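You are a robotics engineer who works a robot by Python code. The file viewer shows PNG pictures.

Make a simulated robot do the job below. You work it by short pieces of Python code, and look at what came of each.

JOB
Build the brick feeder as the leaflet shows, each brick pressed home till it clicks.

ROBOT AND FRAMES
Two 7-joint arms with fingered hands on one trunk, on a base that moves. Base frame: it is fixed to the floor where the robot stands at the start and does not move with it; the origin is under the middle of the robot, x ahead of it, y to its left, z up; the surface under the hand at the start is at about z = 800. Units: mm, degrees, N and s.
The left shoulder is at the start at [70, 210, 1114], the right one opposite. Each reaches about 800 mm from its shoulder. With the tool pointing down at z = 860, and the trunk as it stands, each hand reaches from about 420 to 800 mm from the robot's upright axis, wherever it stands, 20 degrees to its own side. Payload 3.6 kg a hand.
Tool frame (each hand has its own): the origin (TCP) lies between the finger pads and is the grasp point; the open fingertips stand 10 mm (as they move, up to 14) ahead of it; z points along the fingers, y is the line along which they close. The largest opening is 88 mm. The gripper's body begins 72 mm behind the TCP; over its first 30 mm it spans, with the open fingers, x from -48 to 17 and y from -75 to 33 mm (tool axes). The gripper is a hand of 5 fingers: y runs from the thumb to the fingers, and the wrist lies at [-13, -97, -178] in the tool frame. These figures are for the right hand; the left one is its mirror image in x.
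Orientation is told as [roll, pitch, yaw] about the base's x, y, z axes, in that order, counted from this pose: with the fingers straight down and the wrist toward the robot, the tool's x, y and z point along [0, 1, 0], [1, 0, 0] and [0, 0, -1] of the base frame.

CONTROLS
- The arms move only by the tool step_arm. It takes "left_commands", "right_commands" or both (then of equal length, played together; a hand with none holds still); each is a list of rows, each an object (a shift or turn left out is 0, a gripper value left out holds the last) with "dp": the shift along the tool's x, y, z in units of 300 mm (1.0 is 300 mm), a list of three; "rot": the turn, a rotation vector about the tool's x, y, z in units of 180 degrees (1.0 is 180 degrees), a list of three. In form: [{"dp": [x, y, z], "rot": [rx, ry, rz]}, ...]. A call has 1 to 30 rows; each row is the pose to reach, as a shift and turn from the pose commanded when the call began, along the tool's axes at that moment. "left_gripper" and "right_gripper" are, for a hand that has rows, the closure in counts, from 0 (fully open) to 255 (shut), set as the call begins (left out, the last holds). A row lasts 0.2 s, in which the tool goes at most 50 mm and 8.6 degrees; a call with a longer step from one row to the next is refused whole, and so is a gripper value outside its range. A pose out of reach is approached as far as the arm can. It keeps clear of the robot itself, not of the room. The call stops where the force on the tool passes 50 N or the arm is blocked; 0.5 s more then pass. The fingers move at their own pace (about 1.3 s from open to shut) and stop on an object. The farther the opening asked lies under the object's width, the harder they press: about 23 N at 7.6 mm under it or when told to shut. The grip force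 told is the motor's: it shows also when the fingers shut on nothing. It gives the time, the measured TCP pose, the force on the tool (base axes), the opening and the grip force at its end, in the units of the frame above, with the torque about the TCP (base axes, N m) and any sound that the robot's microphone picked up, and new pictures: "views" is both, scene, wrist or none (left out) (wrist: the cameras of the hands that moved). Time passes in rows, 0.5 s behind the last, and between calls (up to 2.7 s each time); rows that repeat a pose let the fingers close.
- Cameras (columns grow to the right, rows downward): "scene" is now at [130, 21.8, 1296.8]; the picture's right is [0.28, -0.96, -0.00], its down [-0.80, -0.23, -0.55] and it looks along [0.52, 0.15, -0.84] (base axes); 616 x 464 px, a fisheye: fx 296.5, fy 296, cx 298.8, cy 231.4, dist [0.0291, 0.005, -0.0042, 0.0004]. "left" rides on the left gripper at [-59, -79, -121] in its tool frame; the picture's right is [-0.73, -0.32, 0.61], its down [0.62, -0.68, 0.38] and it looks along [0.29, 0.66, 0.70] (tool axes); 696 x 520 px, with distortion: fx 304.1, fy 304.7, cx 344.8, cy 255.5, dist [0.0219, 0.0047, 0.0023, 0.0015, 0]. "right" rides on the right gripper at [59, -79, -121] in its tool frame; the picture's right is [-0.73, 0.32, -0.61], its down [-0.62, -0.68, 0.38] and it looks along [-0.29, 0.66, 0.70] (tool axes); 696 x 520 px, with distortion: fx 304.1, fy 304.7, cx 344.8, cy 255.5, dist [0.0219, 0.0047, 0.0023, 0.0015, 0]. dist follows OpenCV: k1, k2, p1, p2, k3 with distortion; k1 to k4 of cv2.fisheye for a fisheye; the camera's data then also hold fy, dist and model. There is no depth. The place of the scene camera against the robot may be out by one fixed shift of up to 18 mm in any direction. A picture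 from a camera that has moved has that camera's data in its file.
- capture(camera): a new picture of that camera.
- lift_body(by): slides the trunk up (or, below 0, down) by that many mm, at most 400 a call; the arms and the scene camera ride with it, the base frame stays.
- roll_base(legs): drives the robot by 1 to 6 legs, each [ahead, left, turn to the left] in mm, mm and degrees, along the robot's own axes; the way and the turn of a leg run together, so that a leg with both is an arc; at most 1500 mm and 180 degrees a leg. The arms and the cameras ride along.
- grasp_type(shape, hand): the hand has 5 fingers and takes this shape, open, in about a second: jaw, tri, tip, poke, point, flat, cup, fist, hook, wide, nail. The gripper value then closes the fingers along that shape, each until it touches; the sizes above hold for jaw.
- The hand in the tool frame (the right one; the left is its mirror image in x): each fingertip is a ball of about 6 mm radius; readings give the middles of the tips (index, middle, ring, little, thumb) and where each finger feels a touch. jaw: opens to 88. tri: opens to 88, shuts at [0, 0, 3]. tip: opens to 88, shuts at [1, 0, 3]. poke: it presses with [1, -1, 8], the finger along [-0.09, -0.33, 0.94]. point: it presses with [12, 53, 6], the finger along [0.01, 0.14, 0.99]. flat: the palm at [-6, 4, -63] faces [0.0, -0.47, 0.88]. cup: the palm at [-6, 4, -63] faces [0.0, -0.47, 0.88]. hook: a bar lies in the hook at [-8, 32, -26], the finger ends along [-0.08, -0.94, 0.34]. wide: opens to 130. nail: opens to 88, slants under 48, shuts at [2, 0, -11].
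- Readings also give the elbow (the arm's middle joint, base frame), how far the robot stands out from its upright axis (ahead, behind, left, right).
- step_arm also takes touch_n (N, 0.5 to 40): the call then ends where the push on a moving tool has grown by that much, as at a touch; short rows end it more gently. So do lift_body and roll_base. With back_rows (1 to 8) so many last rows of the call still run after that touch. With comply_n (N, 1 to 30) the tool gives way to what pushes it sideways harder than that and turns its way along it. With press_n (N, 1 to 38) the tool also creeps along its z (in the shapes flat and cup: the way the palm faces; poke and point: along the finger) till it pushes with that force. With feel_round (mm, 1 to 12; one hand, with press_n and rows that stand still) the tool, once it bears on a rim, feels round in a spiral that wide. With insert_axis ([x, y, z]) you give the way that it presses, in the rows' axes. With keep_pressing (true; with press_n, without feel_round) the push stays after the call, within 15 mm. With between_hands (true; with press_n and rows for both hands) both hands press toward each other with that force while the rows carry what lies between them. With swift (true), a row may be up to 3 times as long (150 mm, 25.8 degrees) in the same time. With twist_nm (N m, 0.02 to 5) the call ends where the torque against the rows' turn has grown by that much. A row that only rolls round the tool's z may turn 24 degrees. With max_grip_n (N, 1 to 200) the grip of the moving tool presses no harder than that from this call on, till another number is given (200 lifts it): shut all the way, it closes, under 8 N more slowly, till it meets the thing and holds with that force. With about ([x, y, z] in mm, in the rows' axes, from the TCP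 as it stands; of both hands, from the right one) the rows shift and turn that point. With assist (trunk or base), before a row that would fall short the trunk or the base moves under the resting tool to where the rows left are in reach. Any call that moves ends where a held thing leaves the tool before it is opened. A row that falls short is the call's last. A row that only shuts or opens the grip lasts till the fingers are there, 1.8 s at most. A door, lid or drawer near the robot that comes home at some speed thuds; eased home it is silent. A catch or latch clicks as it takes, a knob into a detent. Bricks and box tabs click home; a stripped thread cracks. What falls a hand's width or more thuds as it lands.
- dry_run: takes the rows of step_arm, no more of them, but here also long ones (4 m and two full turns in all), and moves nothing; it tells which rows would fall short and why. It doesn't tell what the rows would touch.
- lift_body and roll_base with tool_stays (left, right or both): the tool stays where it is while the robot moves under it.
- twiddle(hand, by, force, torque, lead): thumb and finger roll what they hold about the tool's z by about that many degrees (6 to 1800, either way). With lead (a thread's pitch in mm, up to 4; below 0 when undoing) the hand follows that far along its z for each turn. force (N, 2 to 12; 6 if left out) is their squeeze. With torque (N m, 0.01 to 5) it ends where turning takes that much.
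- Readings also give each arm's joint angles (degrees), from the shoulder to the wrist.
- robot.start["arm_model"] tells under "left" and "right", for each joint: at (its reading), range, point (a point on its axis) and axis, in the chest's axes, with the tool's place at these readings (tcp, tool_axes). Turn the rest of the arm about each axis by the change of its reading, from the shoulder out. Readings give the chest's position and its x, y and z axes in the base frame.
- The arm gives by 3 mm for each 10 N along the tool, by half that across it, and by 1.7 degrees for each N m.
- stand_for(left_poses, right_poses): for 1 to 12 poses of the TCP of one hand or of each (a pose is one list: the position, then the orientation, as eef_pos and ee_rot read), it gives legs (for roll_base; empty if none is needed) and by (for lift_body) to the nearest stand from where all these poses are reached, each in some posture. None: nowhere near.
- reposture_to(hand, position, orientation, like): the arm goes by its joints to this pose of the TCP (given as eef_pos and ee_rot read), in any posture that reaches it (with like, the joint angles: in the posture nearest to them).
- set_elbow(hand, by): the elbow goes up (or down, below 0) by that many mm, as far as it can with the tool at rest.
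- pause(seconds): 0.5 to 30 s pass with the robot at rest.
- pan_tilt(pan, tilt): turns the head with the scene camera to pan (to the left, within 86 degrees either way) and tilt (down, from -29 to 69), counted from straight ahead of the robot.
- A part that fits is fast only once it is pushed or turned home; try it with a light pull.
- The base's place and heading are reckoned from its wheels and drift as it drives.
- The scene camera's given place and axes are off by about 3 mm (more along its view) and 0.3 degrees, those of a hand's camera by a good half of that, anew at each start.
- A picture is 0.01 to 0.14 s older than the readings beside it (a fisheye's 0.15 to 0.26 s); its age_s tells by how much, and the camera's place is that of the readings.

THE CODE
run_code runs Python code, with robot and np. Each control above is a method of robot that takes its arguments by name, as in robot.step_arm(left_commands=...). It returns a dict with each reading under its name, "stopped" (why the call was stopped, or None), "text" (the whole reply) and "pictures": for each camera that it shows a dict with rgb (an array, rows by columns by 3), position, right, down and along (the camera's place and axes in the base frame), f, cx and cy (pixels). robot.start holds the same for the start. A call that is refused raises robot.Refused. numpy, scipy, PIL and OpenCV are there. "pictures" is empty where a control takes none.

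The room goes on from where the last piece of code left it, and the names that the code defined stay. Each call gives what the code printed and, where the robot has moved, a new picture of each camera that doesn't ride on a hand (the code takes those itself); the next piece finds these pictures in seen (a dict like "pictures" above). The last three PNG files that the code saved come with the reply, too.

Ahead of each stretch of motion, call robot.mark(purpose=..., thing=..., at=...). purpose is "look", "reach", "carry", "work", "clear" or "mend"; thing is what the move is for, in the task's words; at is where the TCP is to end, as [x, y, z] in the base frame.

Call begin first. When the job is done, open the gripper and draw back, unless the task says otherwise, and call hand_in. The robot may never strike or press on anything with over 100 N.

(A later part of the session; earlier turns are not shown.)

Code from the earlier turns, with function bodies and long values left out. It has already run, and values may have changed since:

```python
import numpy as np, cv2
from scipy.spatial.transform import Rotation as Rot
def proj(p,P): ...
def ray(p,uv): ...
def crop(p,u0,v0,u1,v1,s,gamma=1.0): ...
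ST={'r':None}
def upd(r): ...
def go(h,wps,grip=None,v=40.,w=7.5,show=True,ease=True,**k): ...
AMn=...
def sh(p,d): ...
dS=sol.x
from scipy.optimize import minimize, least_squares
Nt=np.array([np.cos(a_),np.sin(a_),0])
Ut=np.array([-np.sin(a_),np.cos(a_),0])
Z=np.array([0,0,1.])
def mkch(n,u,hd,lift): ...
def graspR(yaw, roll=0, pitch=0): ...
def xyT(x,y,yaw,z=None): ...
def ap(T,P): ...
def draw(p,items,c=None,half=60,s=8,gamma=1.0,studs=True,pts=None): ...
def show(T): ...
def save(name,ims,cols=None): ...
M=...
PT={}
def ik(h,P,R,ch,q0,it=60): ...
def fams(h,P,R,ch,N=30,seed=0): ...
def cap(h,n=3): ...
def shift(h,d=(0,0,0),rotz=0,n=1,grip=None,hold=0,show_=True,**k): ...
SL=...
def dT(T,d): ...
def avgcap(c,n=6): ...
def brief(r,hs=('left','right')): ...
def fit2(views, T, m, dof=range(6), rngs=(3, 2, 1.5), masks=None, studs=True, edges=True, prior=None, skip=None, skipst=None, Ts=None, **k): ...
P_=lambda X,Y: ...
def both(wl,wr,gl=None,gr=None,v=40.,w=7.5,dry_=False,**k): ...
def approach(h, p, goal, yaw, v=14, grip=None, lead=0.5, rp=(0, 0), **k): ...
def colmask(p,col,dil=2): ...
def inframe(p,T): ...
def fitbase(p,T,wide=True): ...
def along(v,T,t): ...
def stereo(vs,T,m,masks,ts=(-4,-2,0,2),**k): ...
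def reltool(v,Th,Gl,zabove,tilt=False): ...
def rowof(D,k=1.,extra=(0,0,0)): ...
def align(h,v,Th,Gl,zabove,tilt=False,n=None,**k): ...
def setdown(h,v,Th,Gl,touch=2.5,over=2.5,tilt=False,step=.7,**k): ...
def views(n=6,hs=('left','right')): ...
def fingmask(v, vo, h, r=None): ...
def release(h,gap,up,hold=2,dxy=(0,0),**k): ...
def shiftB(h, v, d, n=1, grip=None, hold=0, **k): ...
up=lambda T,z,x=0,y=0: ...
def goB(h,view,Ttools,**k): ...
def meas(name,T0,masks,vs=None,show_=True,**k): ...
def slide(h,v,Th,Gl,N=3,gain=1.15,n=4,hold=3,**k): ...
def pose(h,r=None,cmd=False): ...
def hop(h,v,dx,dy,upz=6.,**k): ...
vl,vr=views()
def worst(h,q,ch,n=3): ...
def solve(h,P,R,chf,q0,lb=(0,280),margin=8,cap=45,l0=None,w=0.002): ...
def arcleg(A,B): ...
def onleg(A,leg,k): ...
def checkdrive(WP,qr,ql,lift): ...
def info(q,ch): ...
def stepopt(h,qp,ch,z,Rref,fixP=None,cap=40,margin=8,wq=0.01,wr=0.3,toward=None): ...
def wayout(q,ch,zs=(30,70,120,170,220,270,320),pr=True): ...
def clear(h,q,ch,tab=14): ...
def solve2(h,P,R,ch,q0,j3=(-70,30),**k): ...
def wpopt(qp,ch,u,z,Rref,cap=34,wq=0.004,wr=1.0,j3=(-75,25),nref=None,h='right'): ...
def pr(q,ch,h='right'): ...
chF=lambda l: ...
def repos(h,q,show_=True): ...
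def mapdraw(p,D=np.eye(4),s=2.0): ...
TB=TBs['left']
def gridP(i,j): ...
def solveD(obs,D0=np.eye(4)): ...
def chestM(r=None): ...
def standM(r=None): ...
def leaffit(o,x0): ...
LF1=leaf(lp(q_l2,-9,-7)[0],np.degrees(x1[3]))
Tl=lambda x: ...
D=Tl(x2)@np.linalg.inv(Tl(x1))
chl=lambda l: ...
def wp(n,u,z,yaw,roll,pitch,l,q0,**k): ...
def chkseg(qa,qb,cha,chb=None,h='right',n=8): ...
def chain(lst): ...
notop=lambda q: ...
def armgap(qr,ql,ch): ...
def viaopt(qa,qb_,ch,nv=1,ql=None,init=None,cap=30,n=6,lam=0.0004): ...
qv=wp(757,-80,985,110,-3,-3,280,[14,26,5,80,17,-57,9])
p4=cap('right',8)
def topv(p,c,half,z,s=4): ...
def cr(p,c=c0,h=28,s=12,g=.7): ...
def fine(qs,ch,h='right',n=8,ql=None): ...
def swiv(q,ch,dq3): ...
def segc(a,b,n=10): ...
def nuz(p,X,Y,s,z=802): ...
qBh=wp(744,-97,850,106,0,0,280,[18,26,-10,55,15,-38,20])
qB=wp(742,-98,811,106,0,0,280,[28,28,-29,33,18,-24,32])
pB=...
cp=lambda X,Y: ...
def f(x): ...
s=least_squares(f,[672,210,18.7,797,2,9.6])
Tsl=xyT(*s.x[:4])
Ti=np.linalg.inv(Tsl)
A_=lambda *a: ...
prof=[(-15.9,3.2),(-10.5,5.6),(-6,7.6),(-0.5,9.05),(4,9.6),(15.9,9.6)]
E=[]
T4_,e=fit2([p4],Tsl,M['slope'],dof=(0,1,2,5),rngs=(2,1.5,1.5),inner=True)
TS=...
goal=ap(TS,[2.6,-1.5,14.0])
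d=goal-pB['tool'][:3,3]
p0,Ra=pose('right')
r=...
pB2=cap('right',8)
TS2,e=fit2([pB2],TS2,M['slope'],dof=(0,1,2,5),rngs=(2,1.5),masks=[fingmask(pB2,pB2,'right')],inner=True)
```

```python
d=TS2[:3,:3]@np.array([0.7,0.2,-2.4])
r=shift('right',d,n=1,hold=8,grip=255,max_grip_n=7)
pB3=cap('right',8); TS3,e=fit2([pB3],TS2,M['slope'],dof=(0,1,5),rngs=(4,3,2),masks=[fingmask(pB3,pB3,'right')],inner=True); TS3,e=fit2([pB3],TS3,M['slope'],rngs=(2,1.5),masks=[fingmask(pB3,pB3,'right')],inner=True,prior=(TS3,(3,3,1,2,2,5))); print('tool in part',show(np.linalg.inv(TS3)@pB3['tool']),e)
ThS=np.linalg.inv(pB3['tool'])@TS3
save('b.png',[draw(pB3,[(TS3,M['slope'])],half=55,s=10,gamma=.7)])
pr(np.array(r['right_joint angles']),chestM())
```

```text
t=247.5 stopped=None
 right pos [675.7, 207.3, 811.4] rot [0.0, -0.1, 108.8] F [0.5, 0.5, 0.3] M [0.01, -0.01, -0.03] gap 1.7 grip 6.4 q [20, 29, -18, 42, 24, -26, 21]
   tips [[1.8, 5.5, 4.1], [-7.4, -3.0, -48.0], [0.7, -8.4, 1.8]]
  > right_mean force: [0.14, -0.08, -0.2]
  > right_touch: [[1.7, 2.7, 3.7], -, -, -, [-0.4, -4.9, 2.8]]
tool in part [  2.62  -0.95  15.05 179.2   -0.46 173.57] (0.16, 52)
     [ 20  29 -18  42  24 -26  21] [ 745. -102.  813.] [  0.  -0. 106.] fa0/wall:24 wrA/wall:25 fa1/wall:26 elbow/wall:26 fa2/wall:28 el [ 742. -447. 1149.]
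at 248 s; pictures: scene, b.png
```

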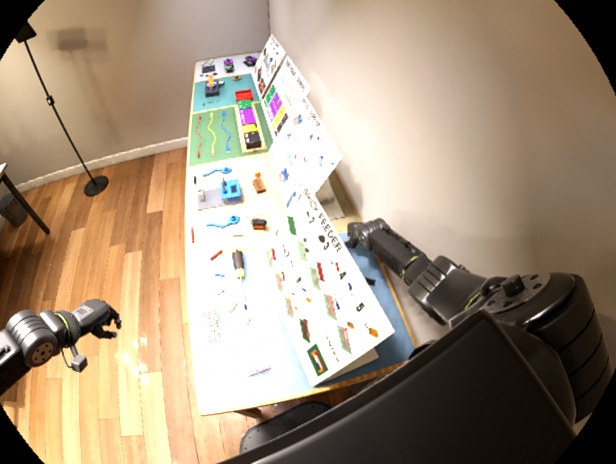

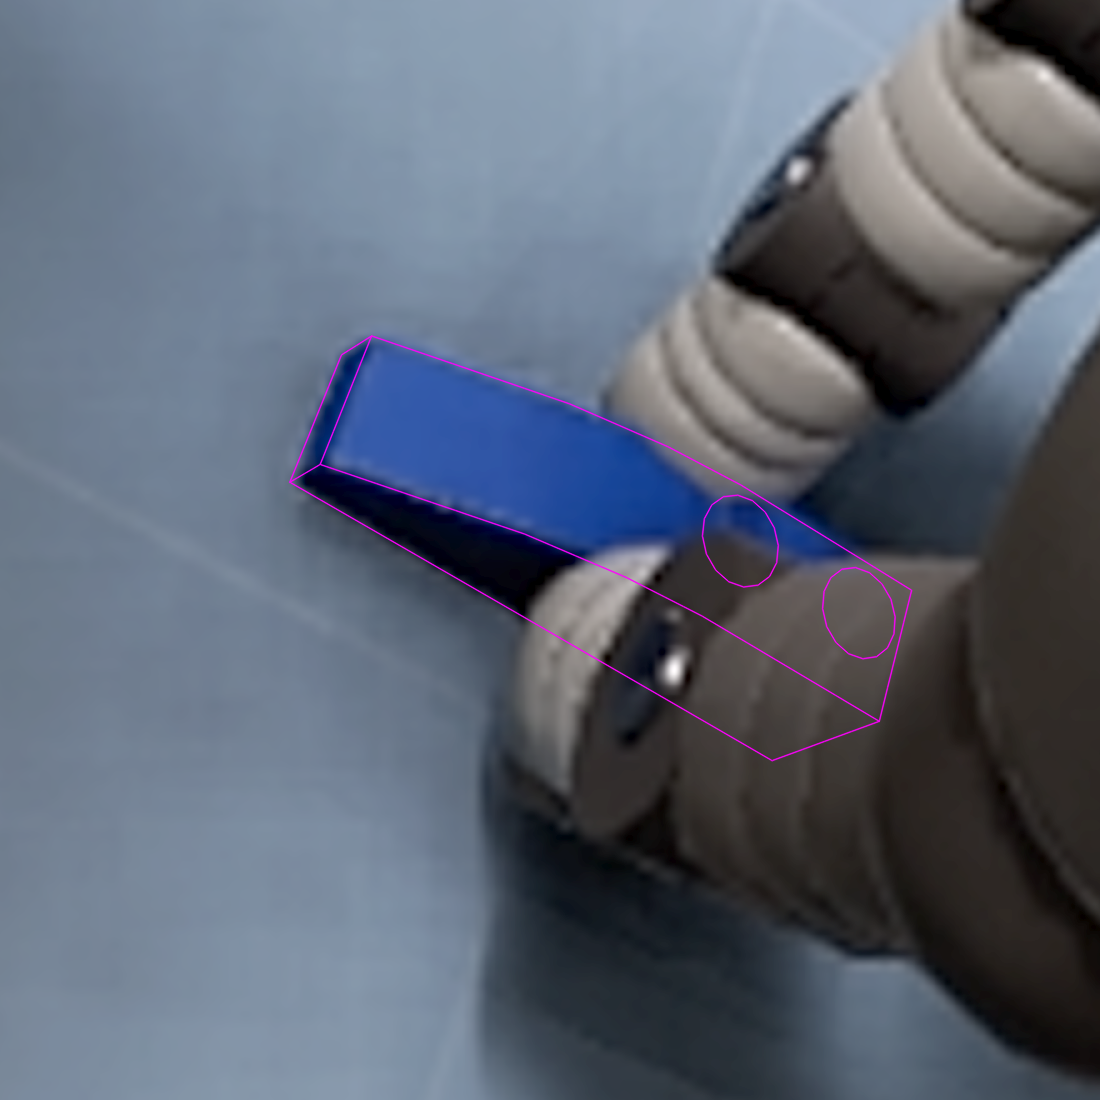

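```python
robot.mark(purpose='carry',thing='blue curved slope 1x4',at=[float(x) for x in (D@TB@SL['slope'])[:3,3]+[0,0,13]])
r=repos('right',qBh); pB4=cap('right',8)
save('a.png',[crop(pB3,270,270,390,370,6,.7),crop(pB4,270,270,390,370,6,.7)])
q0=np.array([8,21,21,112,16,-70,9.]); qln=np.array(ST['r']['left_joint angles'])
print(segc(qBh,qv,14).round(),segc(qv,q0,10).round(),segc(qBh,q0,16).round()); pr(q0,chl(280))
WPb=[standM(),(300,-830,128),(90,-880,100),(-140,-620,55),(-160,-180,23.8)]
legs=checkdrive(WPb,q0,qln,280)
```

```text
t=248.7 stopped=None
 right pos [673.7, 213.7, 848.7] rot [0.1, 0.1, 108.7] F [-0.4, -0.7, 0.3] M [0.03, 0.04, -0.02] gap 0.6 grip 7.4 q [16, 28, -6, 55, 20, -36, 16]
   tips [[1.8, 5.5, 4.1], [-6.9, -2.3, -48.8], [1.0, -9.0, 3.4]]
  > right_touch: [[1.0, 2.0, 4.4], -, -, -, [1.3, -5.2, 3.2]]
   asked [ 16  28  -5  54  20 -36  16]
[29. 70. 16.] [27. 56. 17.] [ 6. 42. 25.]
     [  8  21  21 112  16 -70   9] [ 725. -104. 1131.] [  4. -19. 107.] elbow/LF1:26 elbow/wall:34 wrA/wall:37 ua4/wall:39 ua4/LF1:39 el [ 734. -506. 1118.]
[[-62. 172.  -0.]
 [-47. 213. -28.]
 [ 80. 347. -45.]
 [106. 433. -31.]]
 n412 u-751 hd128 table 239 leg(x295,y73) | R elbow/LF1:23 | L h8/table:270
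 n375 u-777 hd128 table 265 leg(x311,y30) | R fa0/LF1:37 | L h8/table:270
 n337 u-803 hd128 table 291 leg(x326,y-12) | R fa0/LF1:49 | L h8/table:270
 n300 u-830 hd128 table 318 leg(x342,y-55) | R fa0/LF1:77 | L h8/table:270
 n250 u-852 hd121 table 340 leg(x361,y-65) | R thumb/LF1:73 | L h8/table:270
 n198 u-867 hd114 table 356 leg(x381,y-73) | R thumb/LF1:72 | L h8/table:270
 n144 u-877 hd107 table 371 leg(x402,y-78) | R thumb/LF1:74 | L h8/table:270
 n90 u-880 hd100 table 387 leg(x424,y-81) | R index/LF1:77 | L h8/table:270
 n14 u-833 hd88 table 376 leg(x420,y-85) | R index/LF1:91 | L h8/table:270
 n-50 u-772 hd77 table 369 leg(x417,y-89) | R index/LF1:138 | L h8/table:270
 n-102 u-700 hd66 table 366 leg(x415,y-94) | R index/LF1:197 | L h8/table:270
 n-140 u-620 hd55 table 367 leg(x414,y-100) | R index/LF1:259 | L h8/table:270
 n-167 u-512 hd47 table 378 leg(x405,y-152) | R elbow/table:265 | L h8/table:270
 n-180 u-401 hd39 table 391 leg(x403,y-205) | R elbow/table:265 | L h8/table:270
 n-177 u-289 hd31 table 388 leg(x408,y-258) | R elbow/table:265 | L h8/table:270
 n-160 u-180 hd23 table 371 leg(x420,y-310) | R elbow/table:265 | L h8/LF1:263
at 249 s; pictures: scene, a.png
```

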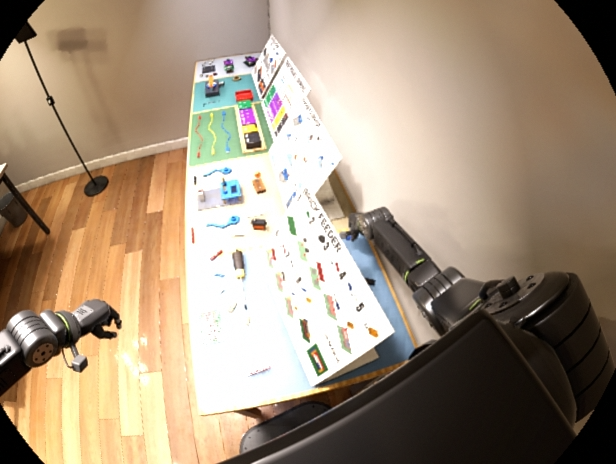

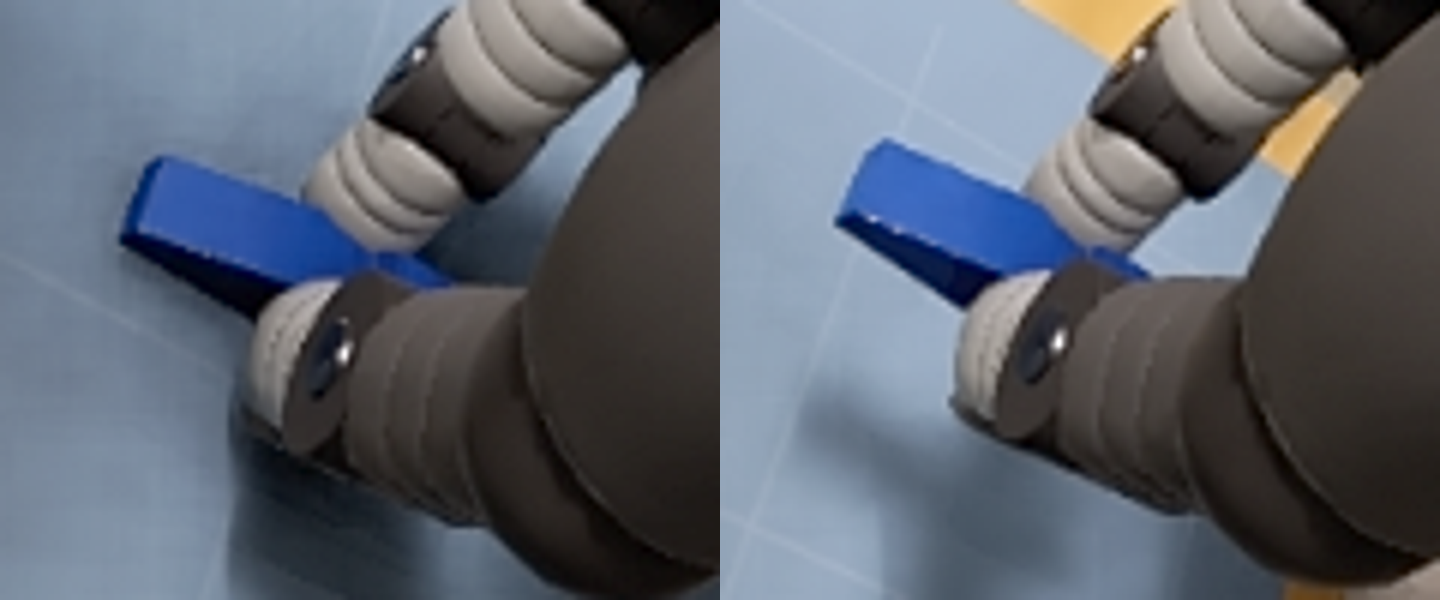

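```python
r=repos('right',qv); pB5=cap('right',6)
r=repos('right',q0); pB6=cap('right',6); qr_=np.array(r['right_joint angles']); pr(qr_,chestM())
save('a.png',[crop(p,270,270,370,350,7,.7) for p in (pB4,pB5,pB6)],cols=2)
```

```text
t=250.1 stopped=None
 right pos [679.7, 232.0, 986.4] rot [-3.1, -3.1, 112.8] F [-0.1, -1.7, -0.3] M [-0.01, -0.01, -0.03] gap 0.8 grip 7.0 q [12, 28, 10, 83, 18, -60, 6]
   tips [[1.8, 5.5, 4.1], [-6.9, -2.3, -48.8], [1.0, -9.0, 3.4]]
  > right_touch: [[0.3, 3.1, 3.7], -, -, -, [2.0, -5.2, 2.6]]
   asked [ 13  27  10  82  18 -60   5]
t=251.1 stopped=stopped (right hand): the arm was blocked (forearm on something outside); the commanded pose is now the measured one
 right pos [678.7, 232.2, 1023.8] rot [-1.8, -7.0, 111.0] F [-0.2, -0.6, 0.0] M [-0.02, -0.01, 0.03] gap 0.8 grip 6.9 q [10, 30, 10, 90, 19, -61, 11]
   tips [[1.8, 5.5, 4.1], [-6.9, -2.3, -48.8], [1.0, -9.0, 3.4]]
  > right_touch: [[1.3, 2.9, 4.6], -, -, -, [1.5, -5.1, 2.8]]
  > the right forearm leant on something, up to 32 N
  > stops so far: 1
  > stopped (right hand): the arm was blocked (forearm on something outside); the commanded pose is now the measured one
   asked [  8  21  21 112  16 -70   9]
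     [ 10  30  10  90  19 -61  11] [ 757.  -84. 1025.] [ -2.  -7. 108.] elbow/wall:0 ua4/wall:4 fa0/wall:7 fa1/wall:10 fa2/wall:13 el [ 770. -491. 1142.]
at 251 s; pictures: scene, a.png
```

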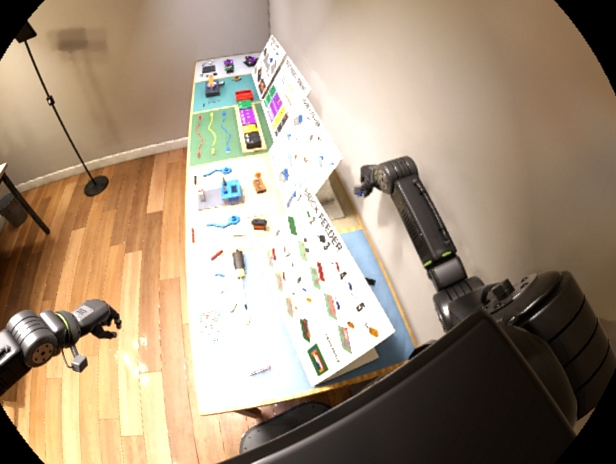

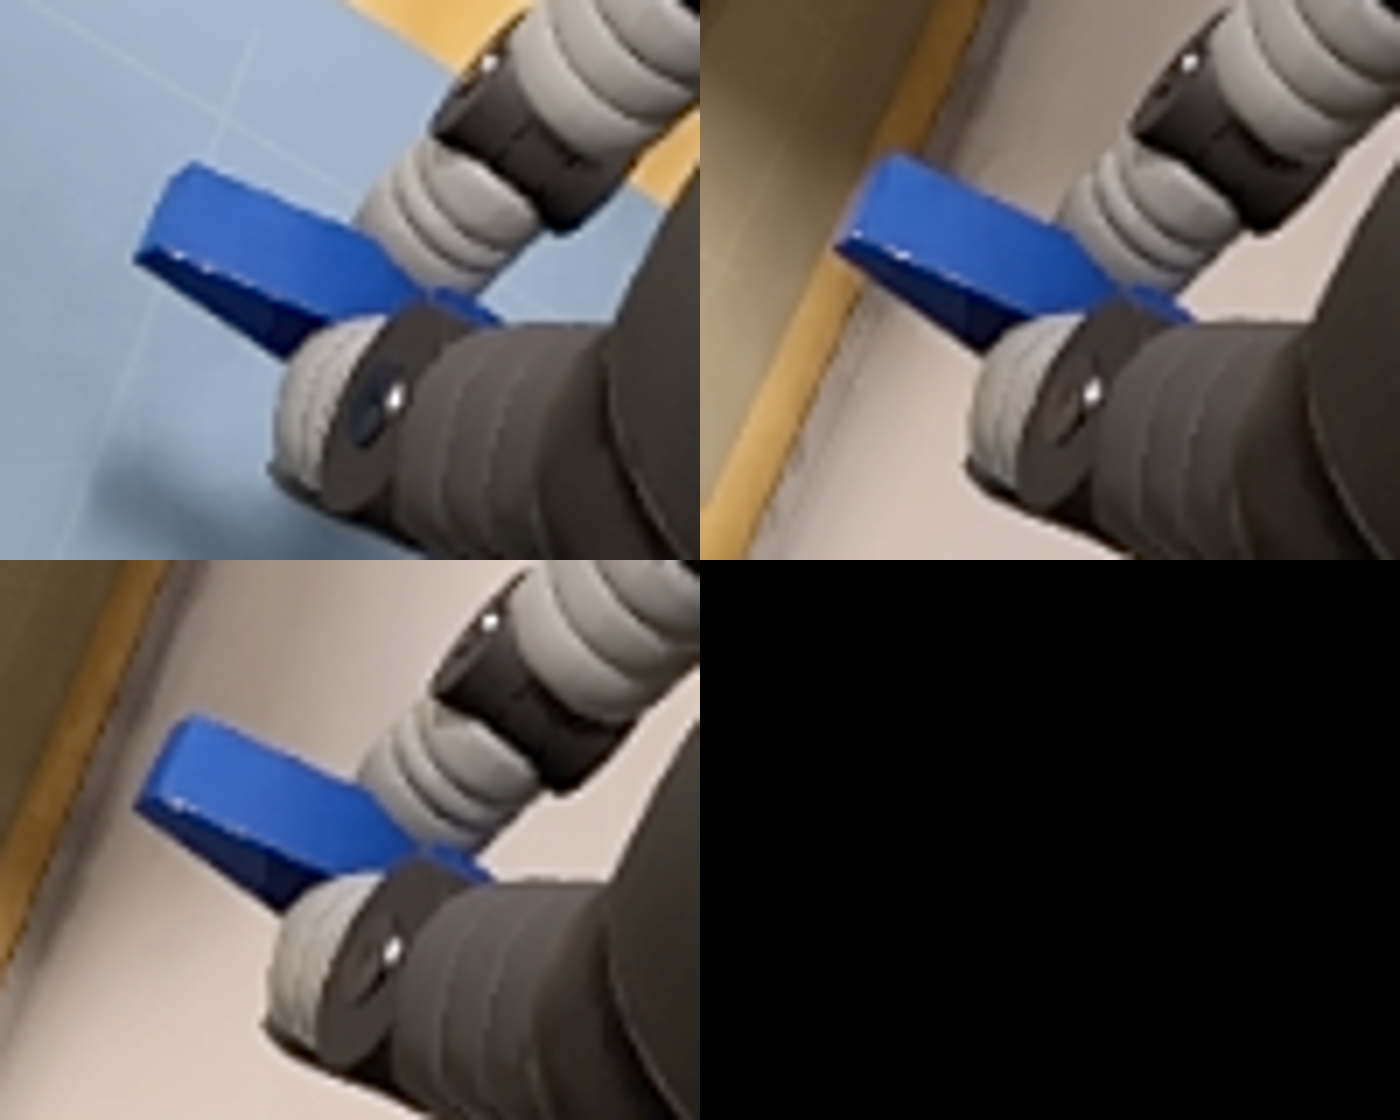

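```python
robot.mark(purpose='mend',thing='right elbow off the wall',at=[678.7,232.2,1023.8])
r=upd(robot.set_elbow(hand='right',by=-17)); brief(r,('right',)); pr(np.array(r['right_joint angles']),chestM())
```

```text
t=252.0 stopped=None
 right pos [679.5, 232.3, 1021.0] rot [-1.6, -7.1, 111.0] F [0.3, 0.2, -0.9] M [-0.01, 0.02, 0.02] gap 1.3 grip 7.4 q [12, 23, 18, 90, 15, -64, 2]
   tips [[1.8, 5.5, 4.1], [-6.9, -2.3, -48.8], [-0.1, -8.9, 1.8]]
  > right_touch: [[1.6, 3.3, 4.5], -, -, -, [0.6, -4.8, 2.4]]
  > the right forearm leant on something, up to 4 N
  > stops so far: 1
     [ 12  23  18  90  15 -64   2] [ 758.  -83. 1025.] [ -2.  -7. 108.] wrA/wall:15 h7/wall:22 h12/wall:24 h4/wall:24 elbow/LF1:28 el [ 736. -487. 1128.]
at 252 s; pictures: scene
```

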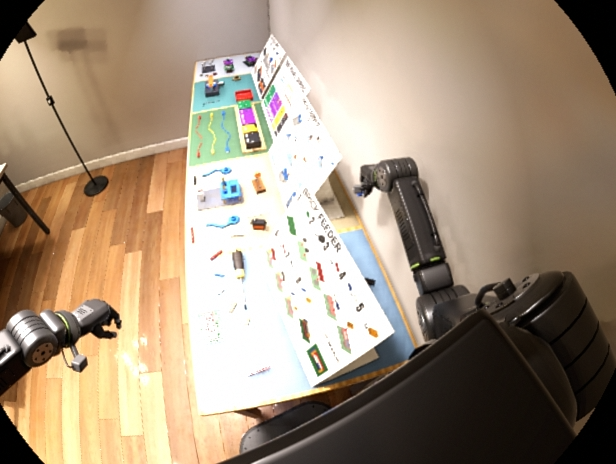

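```python
robot.mark(purpose='carry',thing='blue curved slope 1x4',at=[float(x) for x in (D@TB@SL['slope'])[:3,3]+[0,0,13]])
print(AMn['right']['rng'])
def mapP(n,u,z): return ap(D,n*Nt+u*Ut+z*Z)
r=go('right',[(mapP(735,-88,1070),[0,-18,111])],v=18); qr_=np.array(r['right_joint angles']); pr(qr_,chestM())
c_=clear('right',qr_,chestM())[0].reshape(4,-1)[:3].min(1)
if c_.min()>18:
    r=go('right',[(mapP(712,-92,1122),[2,-27,111])],v=18); qr_=np.array(r['right_joint angles']); pr(qr_,chestM())
pB7=cap('right',6)
save('a.png',[crop(p,270,270,370,350,7,.7) for p in (pB6,pB7)],cols=2)
legs=checkdrive([standM()]+WPb[1:],qr_,np.array(ST['r']['left_joint angles']),280)
```

```text
[[ -66.  170.]
 [ -23.  147.]
 [-147.  147.]
 [   2.  144.]
 [-164.  164.]
 [ -81.   81.]
 [-172.  172.]]
t=253.7 stopped=None
 right pos [661.7, 217.2, 1071.7] rot [-0.2, -17.8, 110.9] F [0.0, -0.2, -0.4] M [0.01, 0.0, -0.03] gap 2.5 grip 7.2 q [7, 20, 19, 103, 13, -60, 5]
   tips [[1.8, 5.5, 4.1], [-6.9, -2.3, -48.8], [0.7, -9.2, 2.1]]
  > right_touch: [[0.9, 3.3, 3.3], -, -, -, [0.7, -4.5, 2.9]]
  > stops so far: 1
     [  7  20  19 103  13 -60   5] [ 737.  -89. 1075.] [ -0. -18. 108.] elbow/LF1:23 wrA/wall:34 ua4/LF1:36 elbow/wall:40 fa0/wall:43 el [ 729. -512. 1115.]
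t=255.3 stopped=None
 right pos [642.0, 202.5, 1121.3] rot [1.9, -27.2, 111.3] F [0.3, 0.0, 0.6] M [0.0, -0.01, 0.02] gap 2.5 grip 7.2 q [5, 17, 20, 112, 12, -58, 7]
   tips [[1.8, 5.5, 4.1], [-6.9, -2.3, -48.8], [0.7, -9.2, 2.1]]
  > right_touch: [[1.4, 3.0, 3.7], -, -, -, [0.8, -5.7, 3.4]]
  > stops so far: 1
     [  5  17  20 112  12 -58   7] [ 712.  -95. 1124.] [  2. -27. 109.] elbow/LF1:21 ua4/LF1:34 fa0/LF1:44 elbow/wall:50 wrA/wall:53 el [ 719. -526. 1108.]
[[-62. 172.  -0.]
 [-47. 213. -28.]
 [ 80. 347. -45.]
 [106. 433. -31.]]
 n412 u-751 hd128 table 239 leg(x295,y73) | R fa0/LF1:22 | L h8/table:271
 n375 u-777 hd128 table 265 leg(x311,y30) | R fa0/LF1:23 | L h8/table:271
 n337 u-803 hd128 table 291 leg(x326,y-12) | R fa0/LF1:49 | L h8/table:271
 n300 u-830 hd128 table 318 leg(x342,y-55) | R thumb/LF1:79 | L h8/table:271
 n250 u-852 hd121 table 340 leg(x361,y-65) | R thumb/LF1:70 | L h8/table:271
 n198 u-867 hd114 table 356 leg(x381,y-73) | R thumb/LF1:67 | L h8/table:271
 n144 u-877 hd107 table 371 leg(x402,y-78) | R thumb/LF1:69 | L h8/table:271
 n90 u-880 hd100 table 387 leg(x424,y-81) | R index/LF1:76 | L h8/table:271
 n14 u-833 hd88 table 376 leg(x420,y-85) | R index/LF1:84 | L h8/table:271
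 n-50 u-772 hd77 table 369 leg(x417,y-89) | R index/LF1:126 | L h8/table:271
 n-102 u-700 hd66 table 366 leg(x415,y-94) | R index/LF1:183 | L h8/table:271
 n-140 u-620 hd55 table 367 leg(x414,y-100) | R index/LF1:244 | L h8/table:271
 n-167 u-512 hd47 table 378 leg(x405,y-152) | R index/LF1:253 | L h8/table:271
 n-180 u-401 hd39 table 391 leg(x403,y-205) | R elbow/table:254 | L h8/table:271
 n-177 u-289 hd31 table 388 leg(x408,y-258) | R elbow/table:254 | L h8/table:271
 n-160 u-180 hd23 table 371 leg(x420,y-310) | R elbow/table:254 | L h8/LF1:264
at 255 s; pictures: scene, a.png
```

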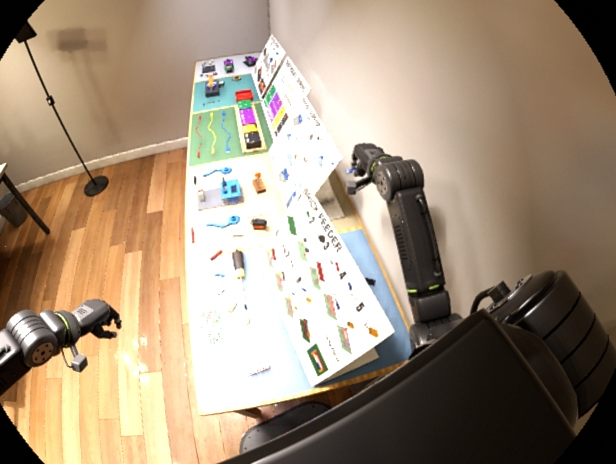

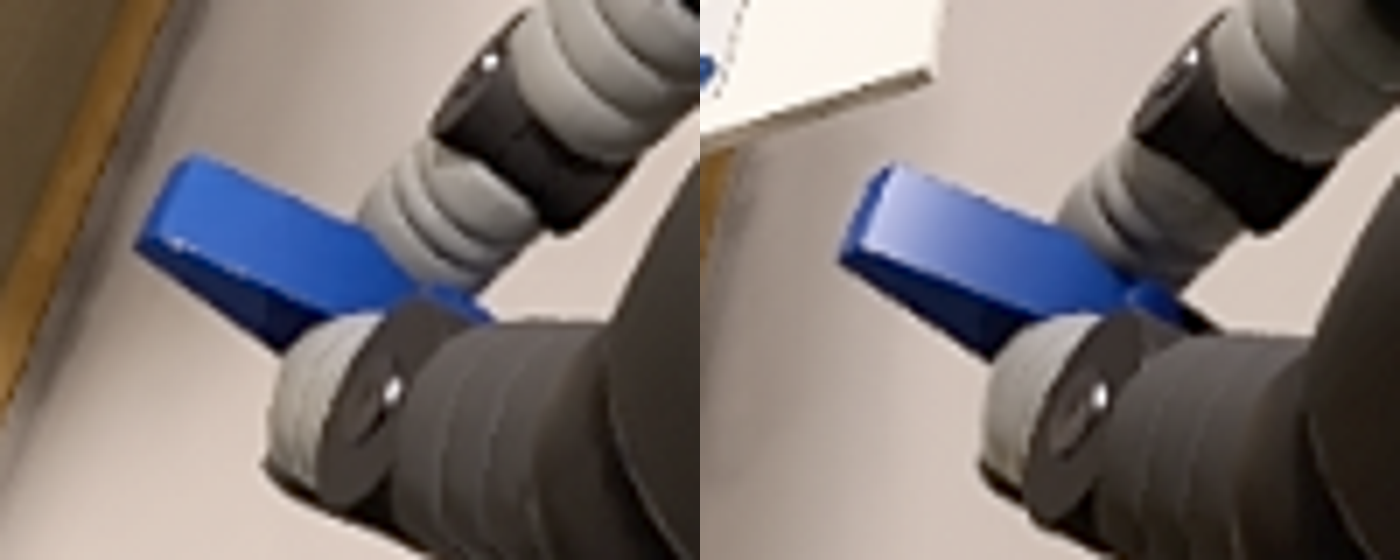

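```python
WPb=[standM(),(315,-850,128),(90,-885,100),(-140,-620,55),(-160,-180,23.8)]
qln=np.array(ST['r']['left_joint angles'])
legs=[arcleg(WPb[i],WPb[i+1]) for i in range(4)]; print(np.round(legs))
mn=min(clear('right',qr_,mkch(*onleg(WPb[0],legs[0],k),280))[0][:120].min() for k in np.linspace(0,1,15)); print(mn)
if mn>15:
    r=upd(robot.roll_base(legs=legs)); brief(r); print(r['robot x, y, heading'],standM())
    pB8=cap('right',6)
    save('a.png',[crop(p,270,270,370,350,7,.7) for p in (pB7,pB8)],cols=2)
```

```text
[[-85. 163.  -0.]
 [-31. 228. -28.]
 [ 84. 350. -45.]
 [106. 433. -31.]]
20.884254559046695
t=262.9 stopped=None
 left pos [209.6, 142.0, 1039.3] rot [0.0, -0.1, -17.4] F [-1.0, -0.4, -0.3] M [-0.02, -0.03, -0.02] gap 5.5 grip 0.0 q [65, 69, -96, 117, 57, -32, 17]
   tips [[-1.0, 9.3, 3.0], [6.8, -2.3, -39.4], [-0.2, -10.3, 3.3]]
 right pos [570.7, -381.4, 1122.2] rot [2.1, -27.2, 6.3] F [-0.1, 0.0, 0.3] M [-0.03, -0.02, 0.0] gap 2.6 grip 7.3 q [5, 17, 20, 112, 12, -58, 7]
   tips [[0.6, 5.9, 3.8], [-6.9, -2.3, -48.8], [0.7, -9.2, 2.1]]
  > right_touch: [[1.7, 2.6, 2.8], -, -, -, [1.2, -5.5, 3.5]]
  > stops so far: 1
[-96.2, -243.1, 25.9] (-147.08054947752663, -174.17891089471428, 23.26)
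at 263 s; pictures: scene, a.png
```

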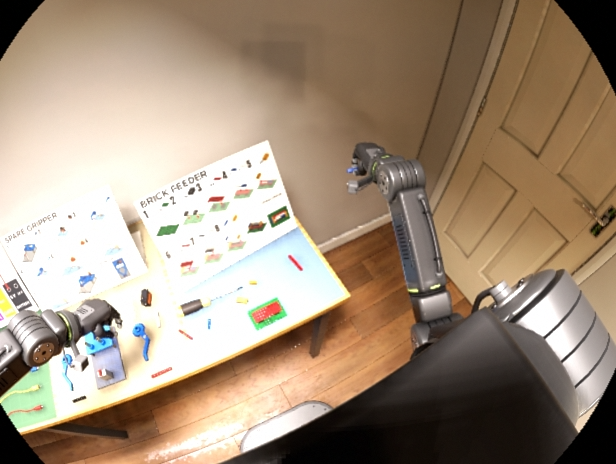

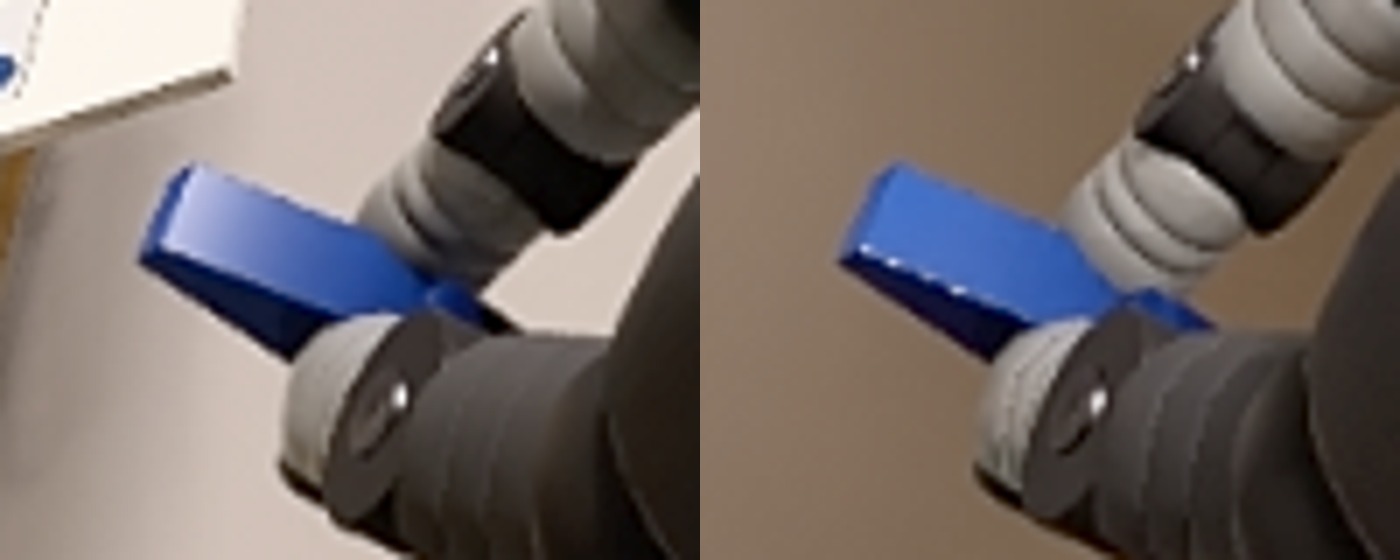

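```python
Rh=Rot.from_euler('z',ST['r']['robot x, y, heading'][2],degrees=True).as_matrix()
print(dS)
pS2=sh(avgcap('scene',6),Rh@dS); pL2=cap('left',6)
a=mapdraw(pS2,D,4.0)[500:1500,400:1500]
save('a.png',[a]); save('b.png',[mapdraw(pL2,D,2.0)])
```

```text
[  1.61  -1.97 -11.63]
at 263 s; pictures: a.png, b.png
```

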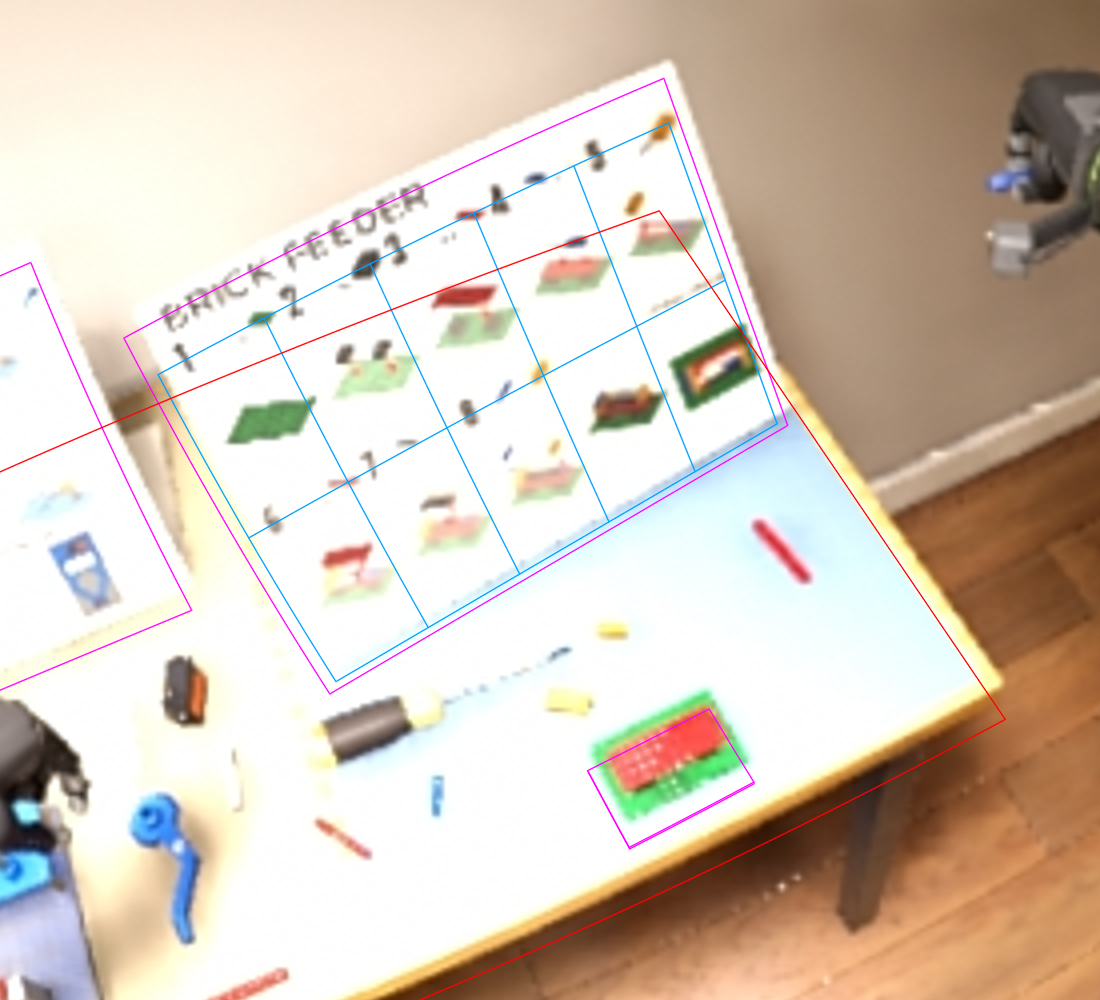

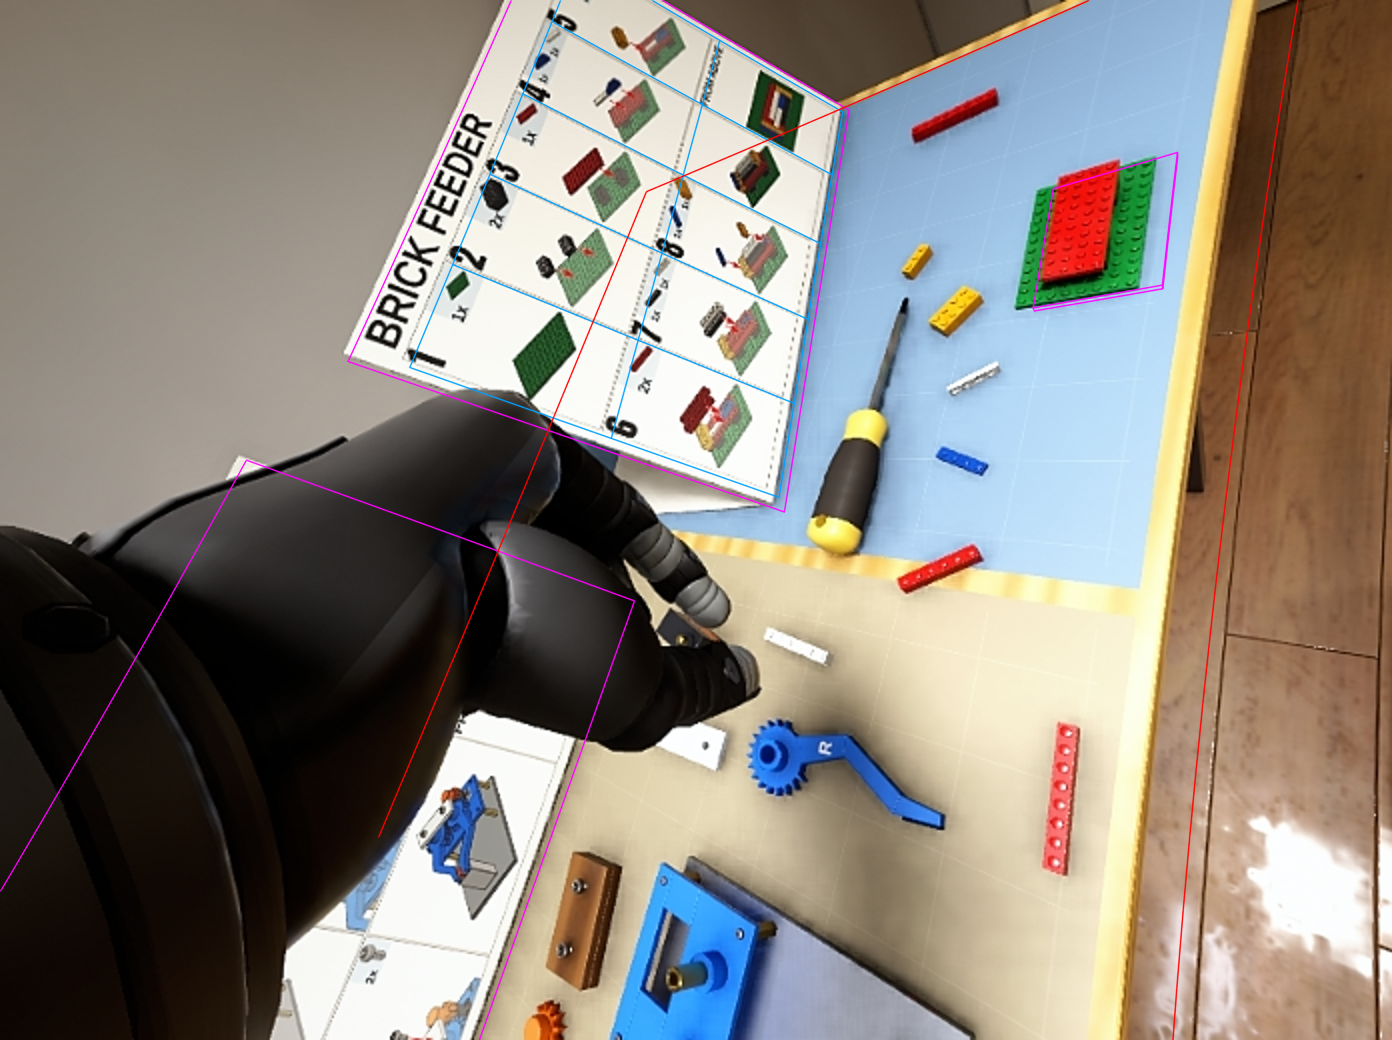

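```python
pL2=cap('left',12)
save('a.png',[crop(pL2,465,172,510,205,24,0.9)])
h2=lambda X,Y:np.array([(X+.5)/2-.5,(Y+.5)/2-.5])
O,U,V_,w,h=LF1
obs=[(pL2,h2(1016,308),ap(TB,[-48,32,1.6])),(pL2,h2(1140,288),ap(TB,[-48,-32,1.6])),(pL2,h2(1156,158),ap(TB,[48,-32,3.2])),(pL2,h2(345,354),O+h*V_),(pL2,h2(773,503),O),(pL2,h2(1061,797),ap(PT['redB'],[0,0,9.6])),(pL2,h2(955,113),ap(PT['redA'],[0,0,7]))]
Dold=D.copy(); D=solveD(obs,Dold); print(standM())
TBl=fitbase(pL2,D@TB,wide=False); print(show(D@TB))
save('b.png',[mapdraw(pL2,D,2.0)])
```

```text
D [-28.37 -17.3   -0.53   0.     0.     2.31] res [1.  0.3 0.8 2.3 2.3 5.3 2.6]
(-157.85253177758335, -175.12714517396375, 23.59)
base left [ 347.96 -147.39  800.52    0.04   -0.02  -62.35] (0.1, 524)
[ 347.08 -146.58  800.49    0.04   -0.11  -62.13]
at 263 s; pictures: a.png, b.png
```

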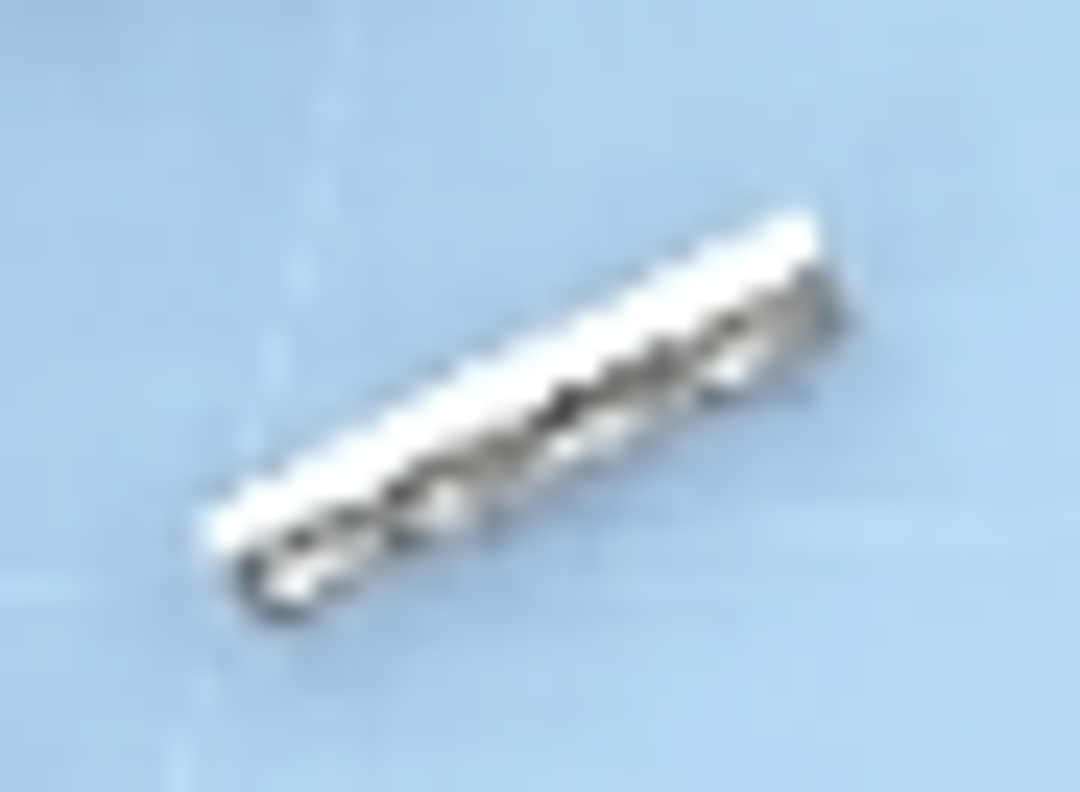

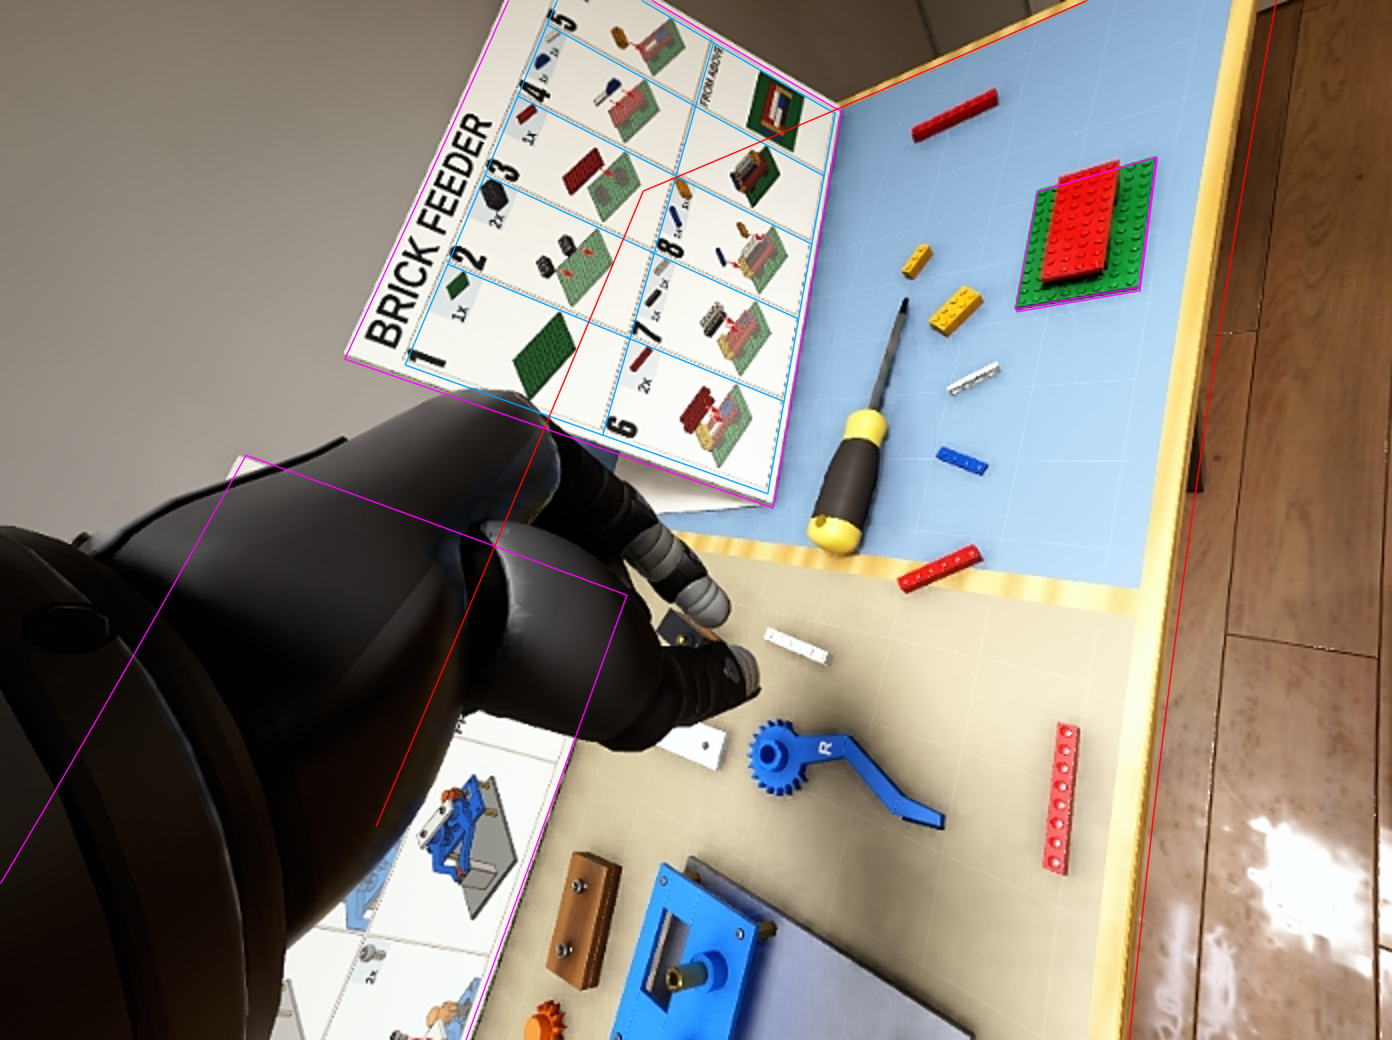

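```python
TBo=D@TB; TBo[:2,3]=TBl[:2,3]; TBo=xyT(TBl[0,3],TBl[1,3],-62.3,799.5); Di=np.linalg.inv(D)
print('old views',show(vl['tool']),vl['position'],show(vr['tool']),vr['position'])
for k in SL: print(k,show(SL[k]))
def bpose(x,y,z,yawb,roll=0,pitch=0):
    # tool pose in odometry for a TCP at base-plate coordinates; yawb = heading of the pinch axis from +i
    return ap(TBo,[x,y,z]),graspR(show(TBo)[5]+yawb,roll,pitch)
def ikO(h,P,R,l,q0=None):
    Pm,Rm=ap(Di,P),Di[:3,:3]@R
    if q0 is None: return fams(h,Pm,Rm,chl(l),N=12)
    return ik(h,Pm,Rm,chl(l),np.array(q0,float))
Pr,Rr_=bpose(26,-4,45,90); Pl,Rl=bpose(-190,40,72,0)
for l in (100,170):
    print(l,'R',[(q.round().astype(int).tolist(),round(m)) for q,m in ikO('right',Pr,Rr_,l)[:3]])
    print(l,'L',[(q.round().astype(int).tolist(),round(m)) for q,m in ikO('left',Pl,Rl,l)[:3]])
    for nm,T,yw in(('tile',PT['tileS'],0),('orange',PT['orange'],0)):
        To=D@T; P=To[:3,3].copy(); P[2]=806; f=ikO('right',P,graspR(show(To)[5]+yw),l); ql_=ikO('left',Pl,Rl,l)[0][0]
        print(l,nm,show(np.linalg.inv(TBo)@To),[(q.round().astype(int).tolist(),round(m),round(armgap(q,ql_,chl(l)).min())) for q,m in f[:2]])
    f=ikO('right',*bpose(-8,-4,15,180),l); print(l,'tile place',[(q.round().astype(int).tolist(),round(m)) for q,m in f[:3]])
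```

```text
old views [ -85.76   30.     59.52 -179.83   -0.03  107.66] [-142.77  -50.13  180.73] [ 100.65   39.97   53.15  179.74    0.39 -162.41] [ 67.66 -53.94 173.38]
blackB [-24.   -4.    3.2   0.    0.   90. ]
blackA [24.  -4.   3.2  0.   0.  90. ]
plate [ 0.   0.  12.8  0.   0.   0. ]
tile [-8. -4. 16.  0.  0.  0.]
slope [24. -4. 16.  0.  0.  0.]
orange [-32.   0.  16.   0.   0.  90.]
redN [  8. -12.  16.   0.   0.   0.]
redF [ 8.  4. 16.  0.  0.  0.]
black6 [  8.  -12.   25.6   0.    0.    0. ]
white [ 8.   4.  25.6  0.   0.   0. ]
blue [-36.    0.   25.6   0.    0.   90. ]
or3 [36.  -4.  25.6  0.   0.  90. ]
100 R [([82, 43, -121, 123, -158, 67, -77], 6)]
100 L [([81, 41, -108, 95, -69, 38, 130], 39), ([71, 42, -94, 95, 101, -46, -47], 35)]
100 tile [-104.06   44.94    1.87    0.      0.    119.22] [([61, 28, -97, 99, 28, -52, 61], 29, 31), ([68, 27, -105, 99, -152, 49, -112], 12, 31)]
100 orange [-47.45  64.5   -2.53   0.     0.   141.98] [([55, 36, -85, 92, 57, -40, 7], 41, 82), ([81, 31, -122, 92, -124, 20, -147], 25, 82)]
100 tile place [([72, 43, -107, 96, -74, 36, 124], 40), ([60, 45, -90, 96, 96, -45, -53], 36)]
170 R []
170 L [([72, 37, -108, 86, -68, 34, 122], 39), ([60, 38, -89, 86, 97, -44, -54], 37)]
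170 tile [-104.06   44.94    1.87    0.      0.    119.22] [([45, 24, -85, 87, 20, -47, 50], 34, 31), ([55, 23, -100, 87, -159, 43, -116], 5, 31)]
170 orange [-47.45  64.5   -2.53   0.     0.   141.98] [([45, 31, -79, 80, 56, -35, -4], 46, 82), ([72, 26, -123, 80, -129, 13, -146], 24, 82)]
170 tile place [([64, 38, -107, 84, -69, 32, 113], 40), ([49, 39, -84, 85, 95, -44, -63], 37)]
at 263 s; pictures: none, as the robot has not moved
```

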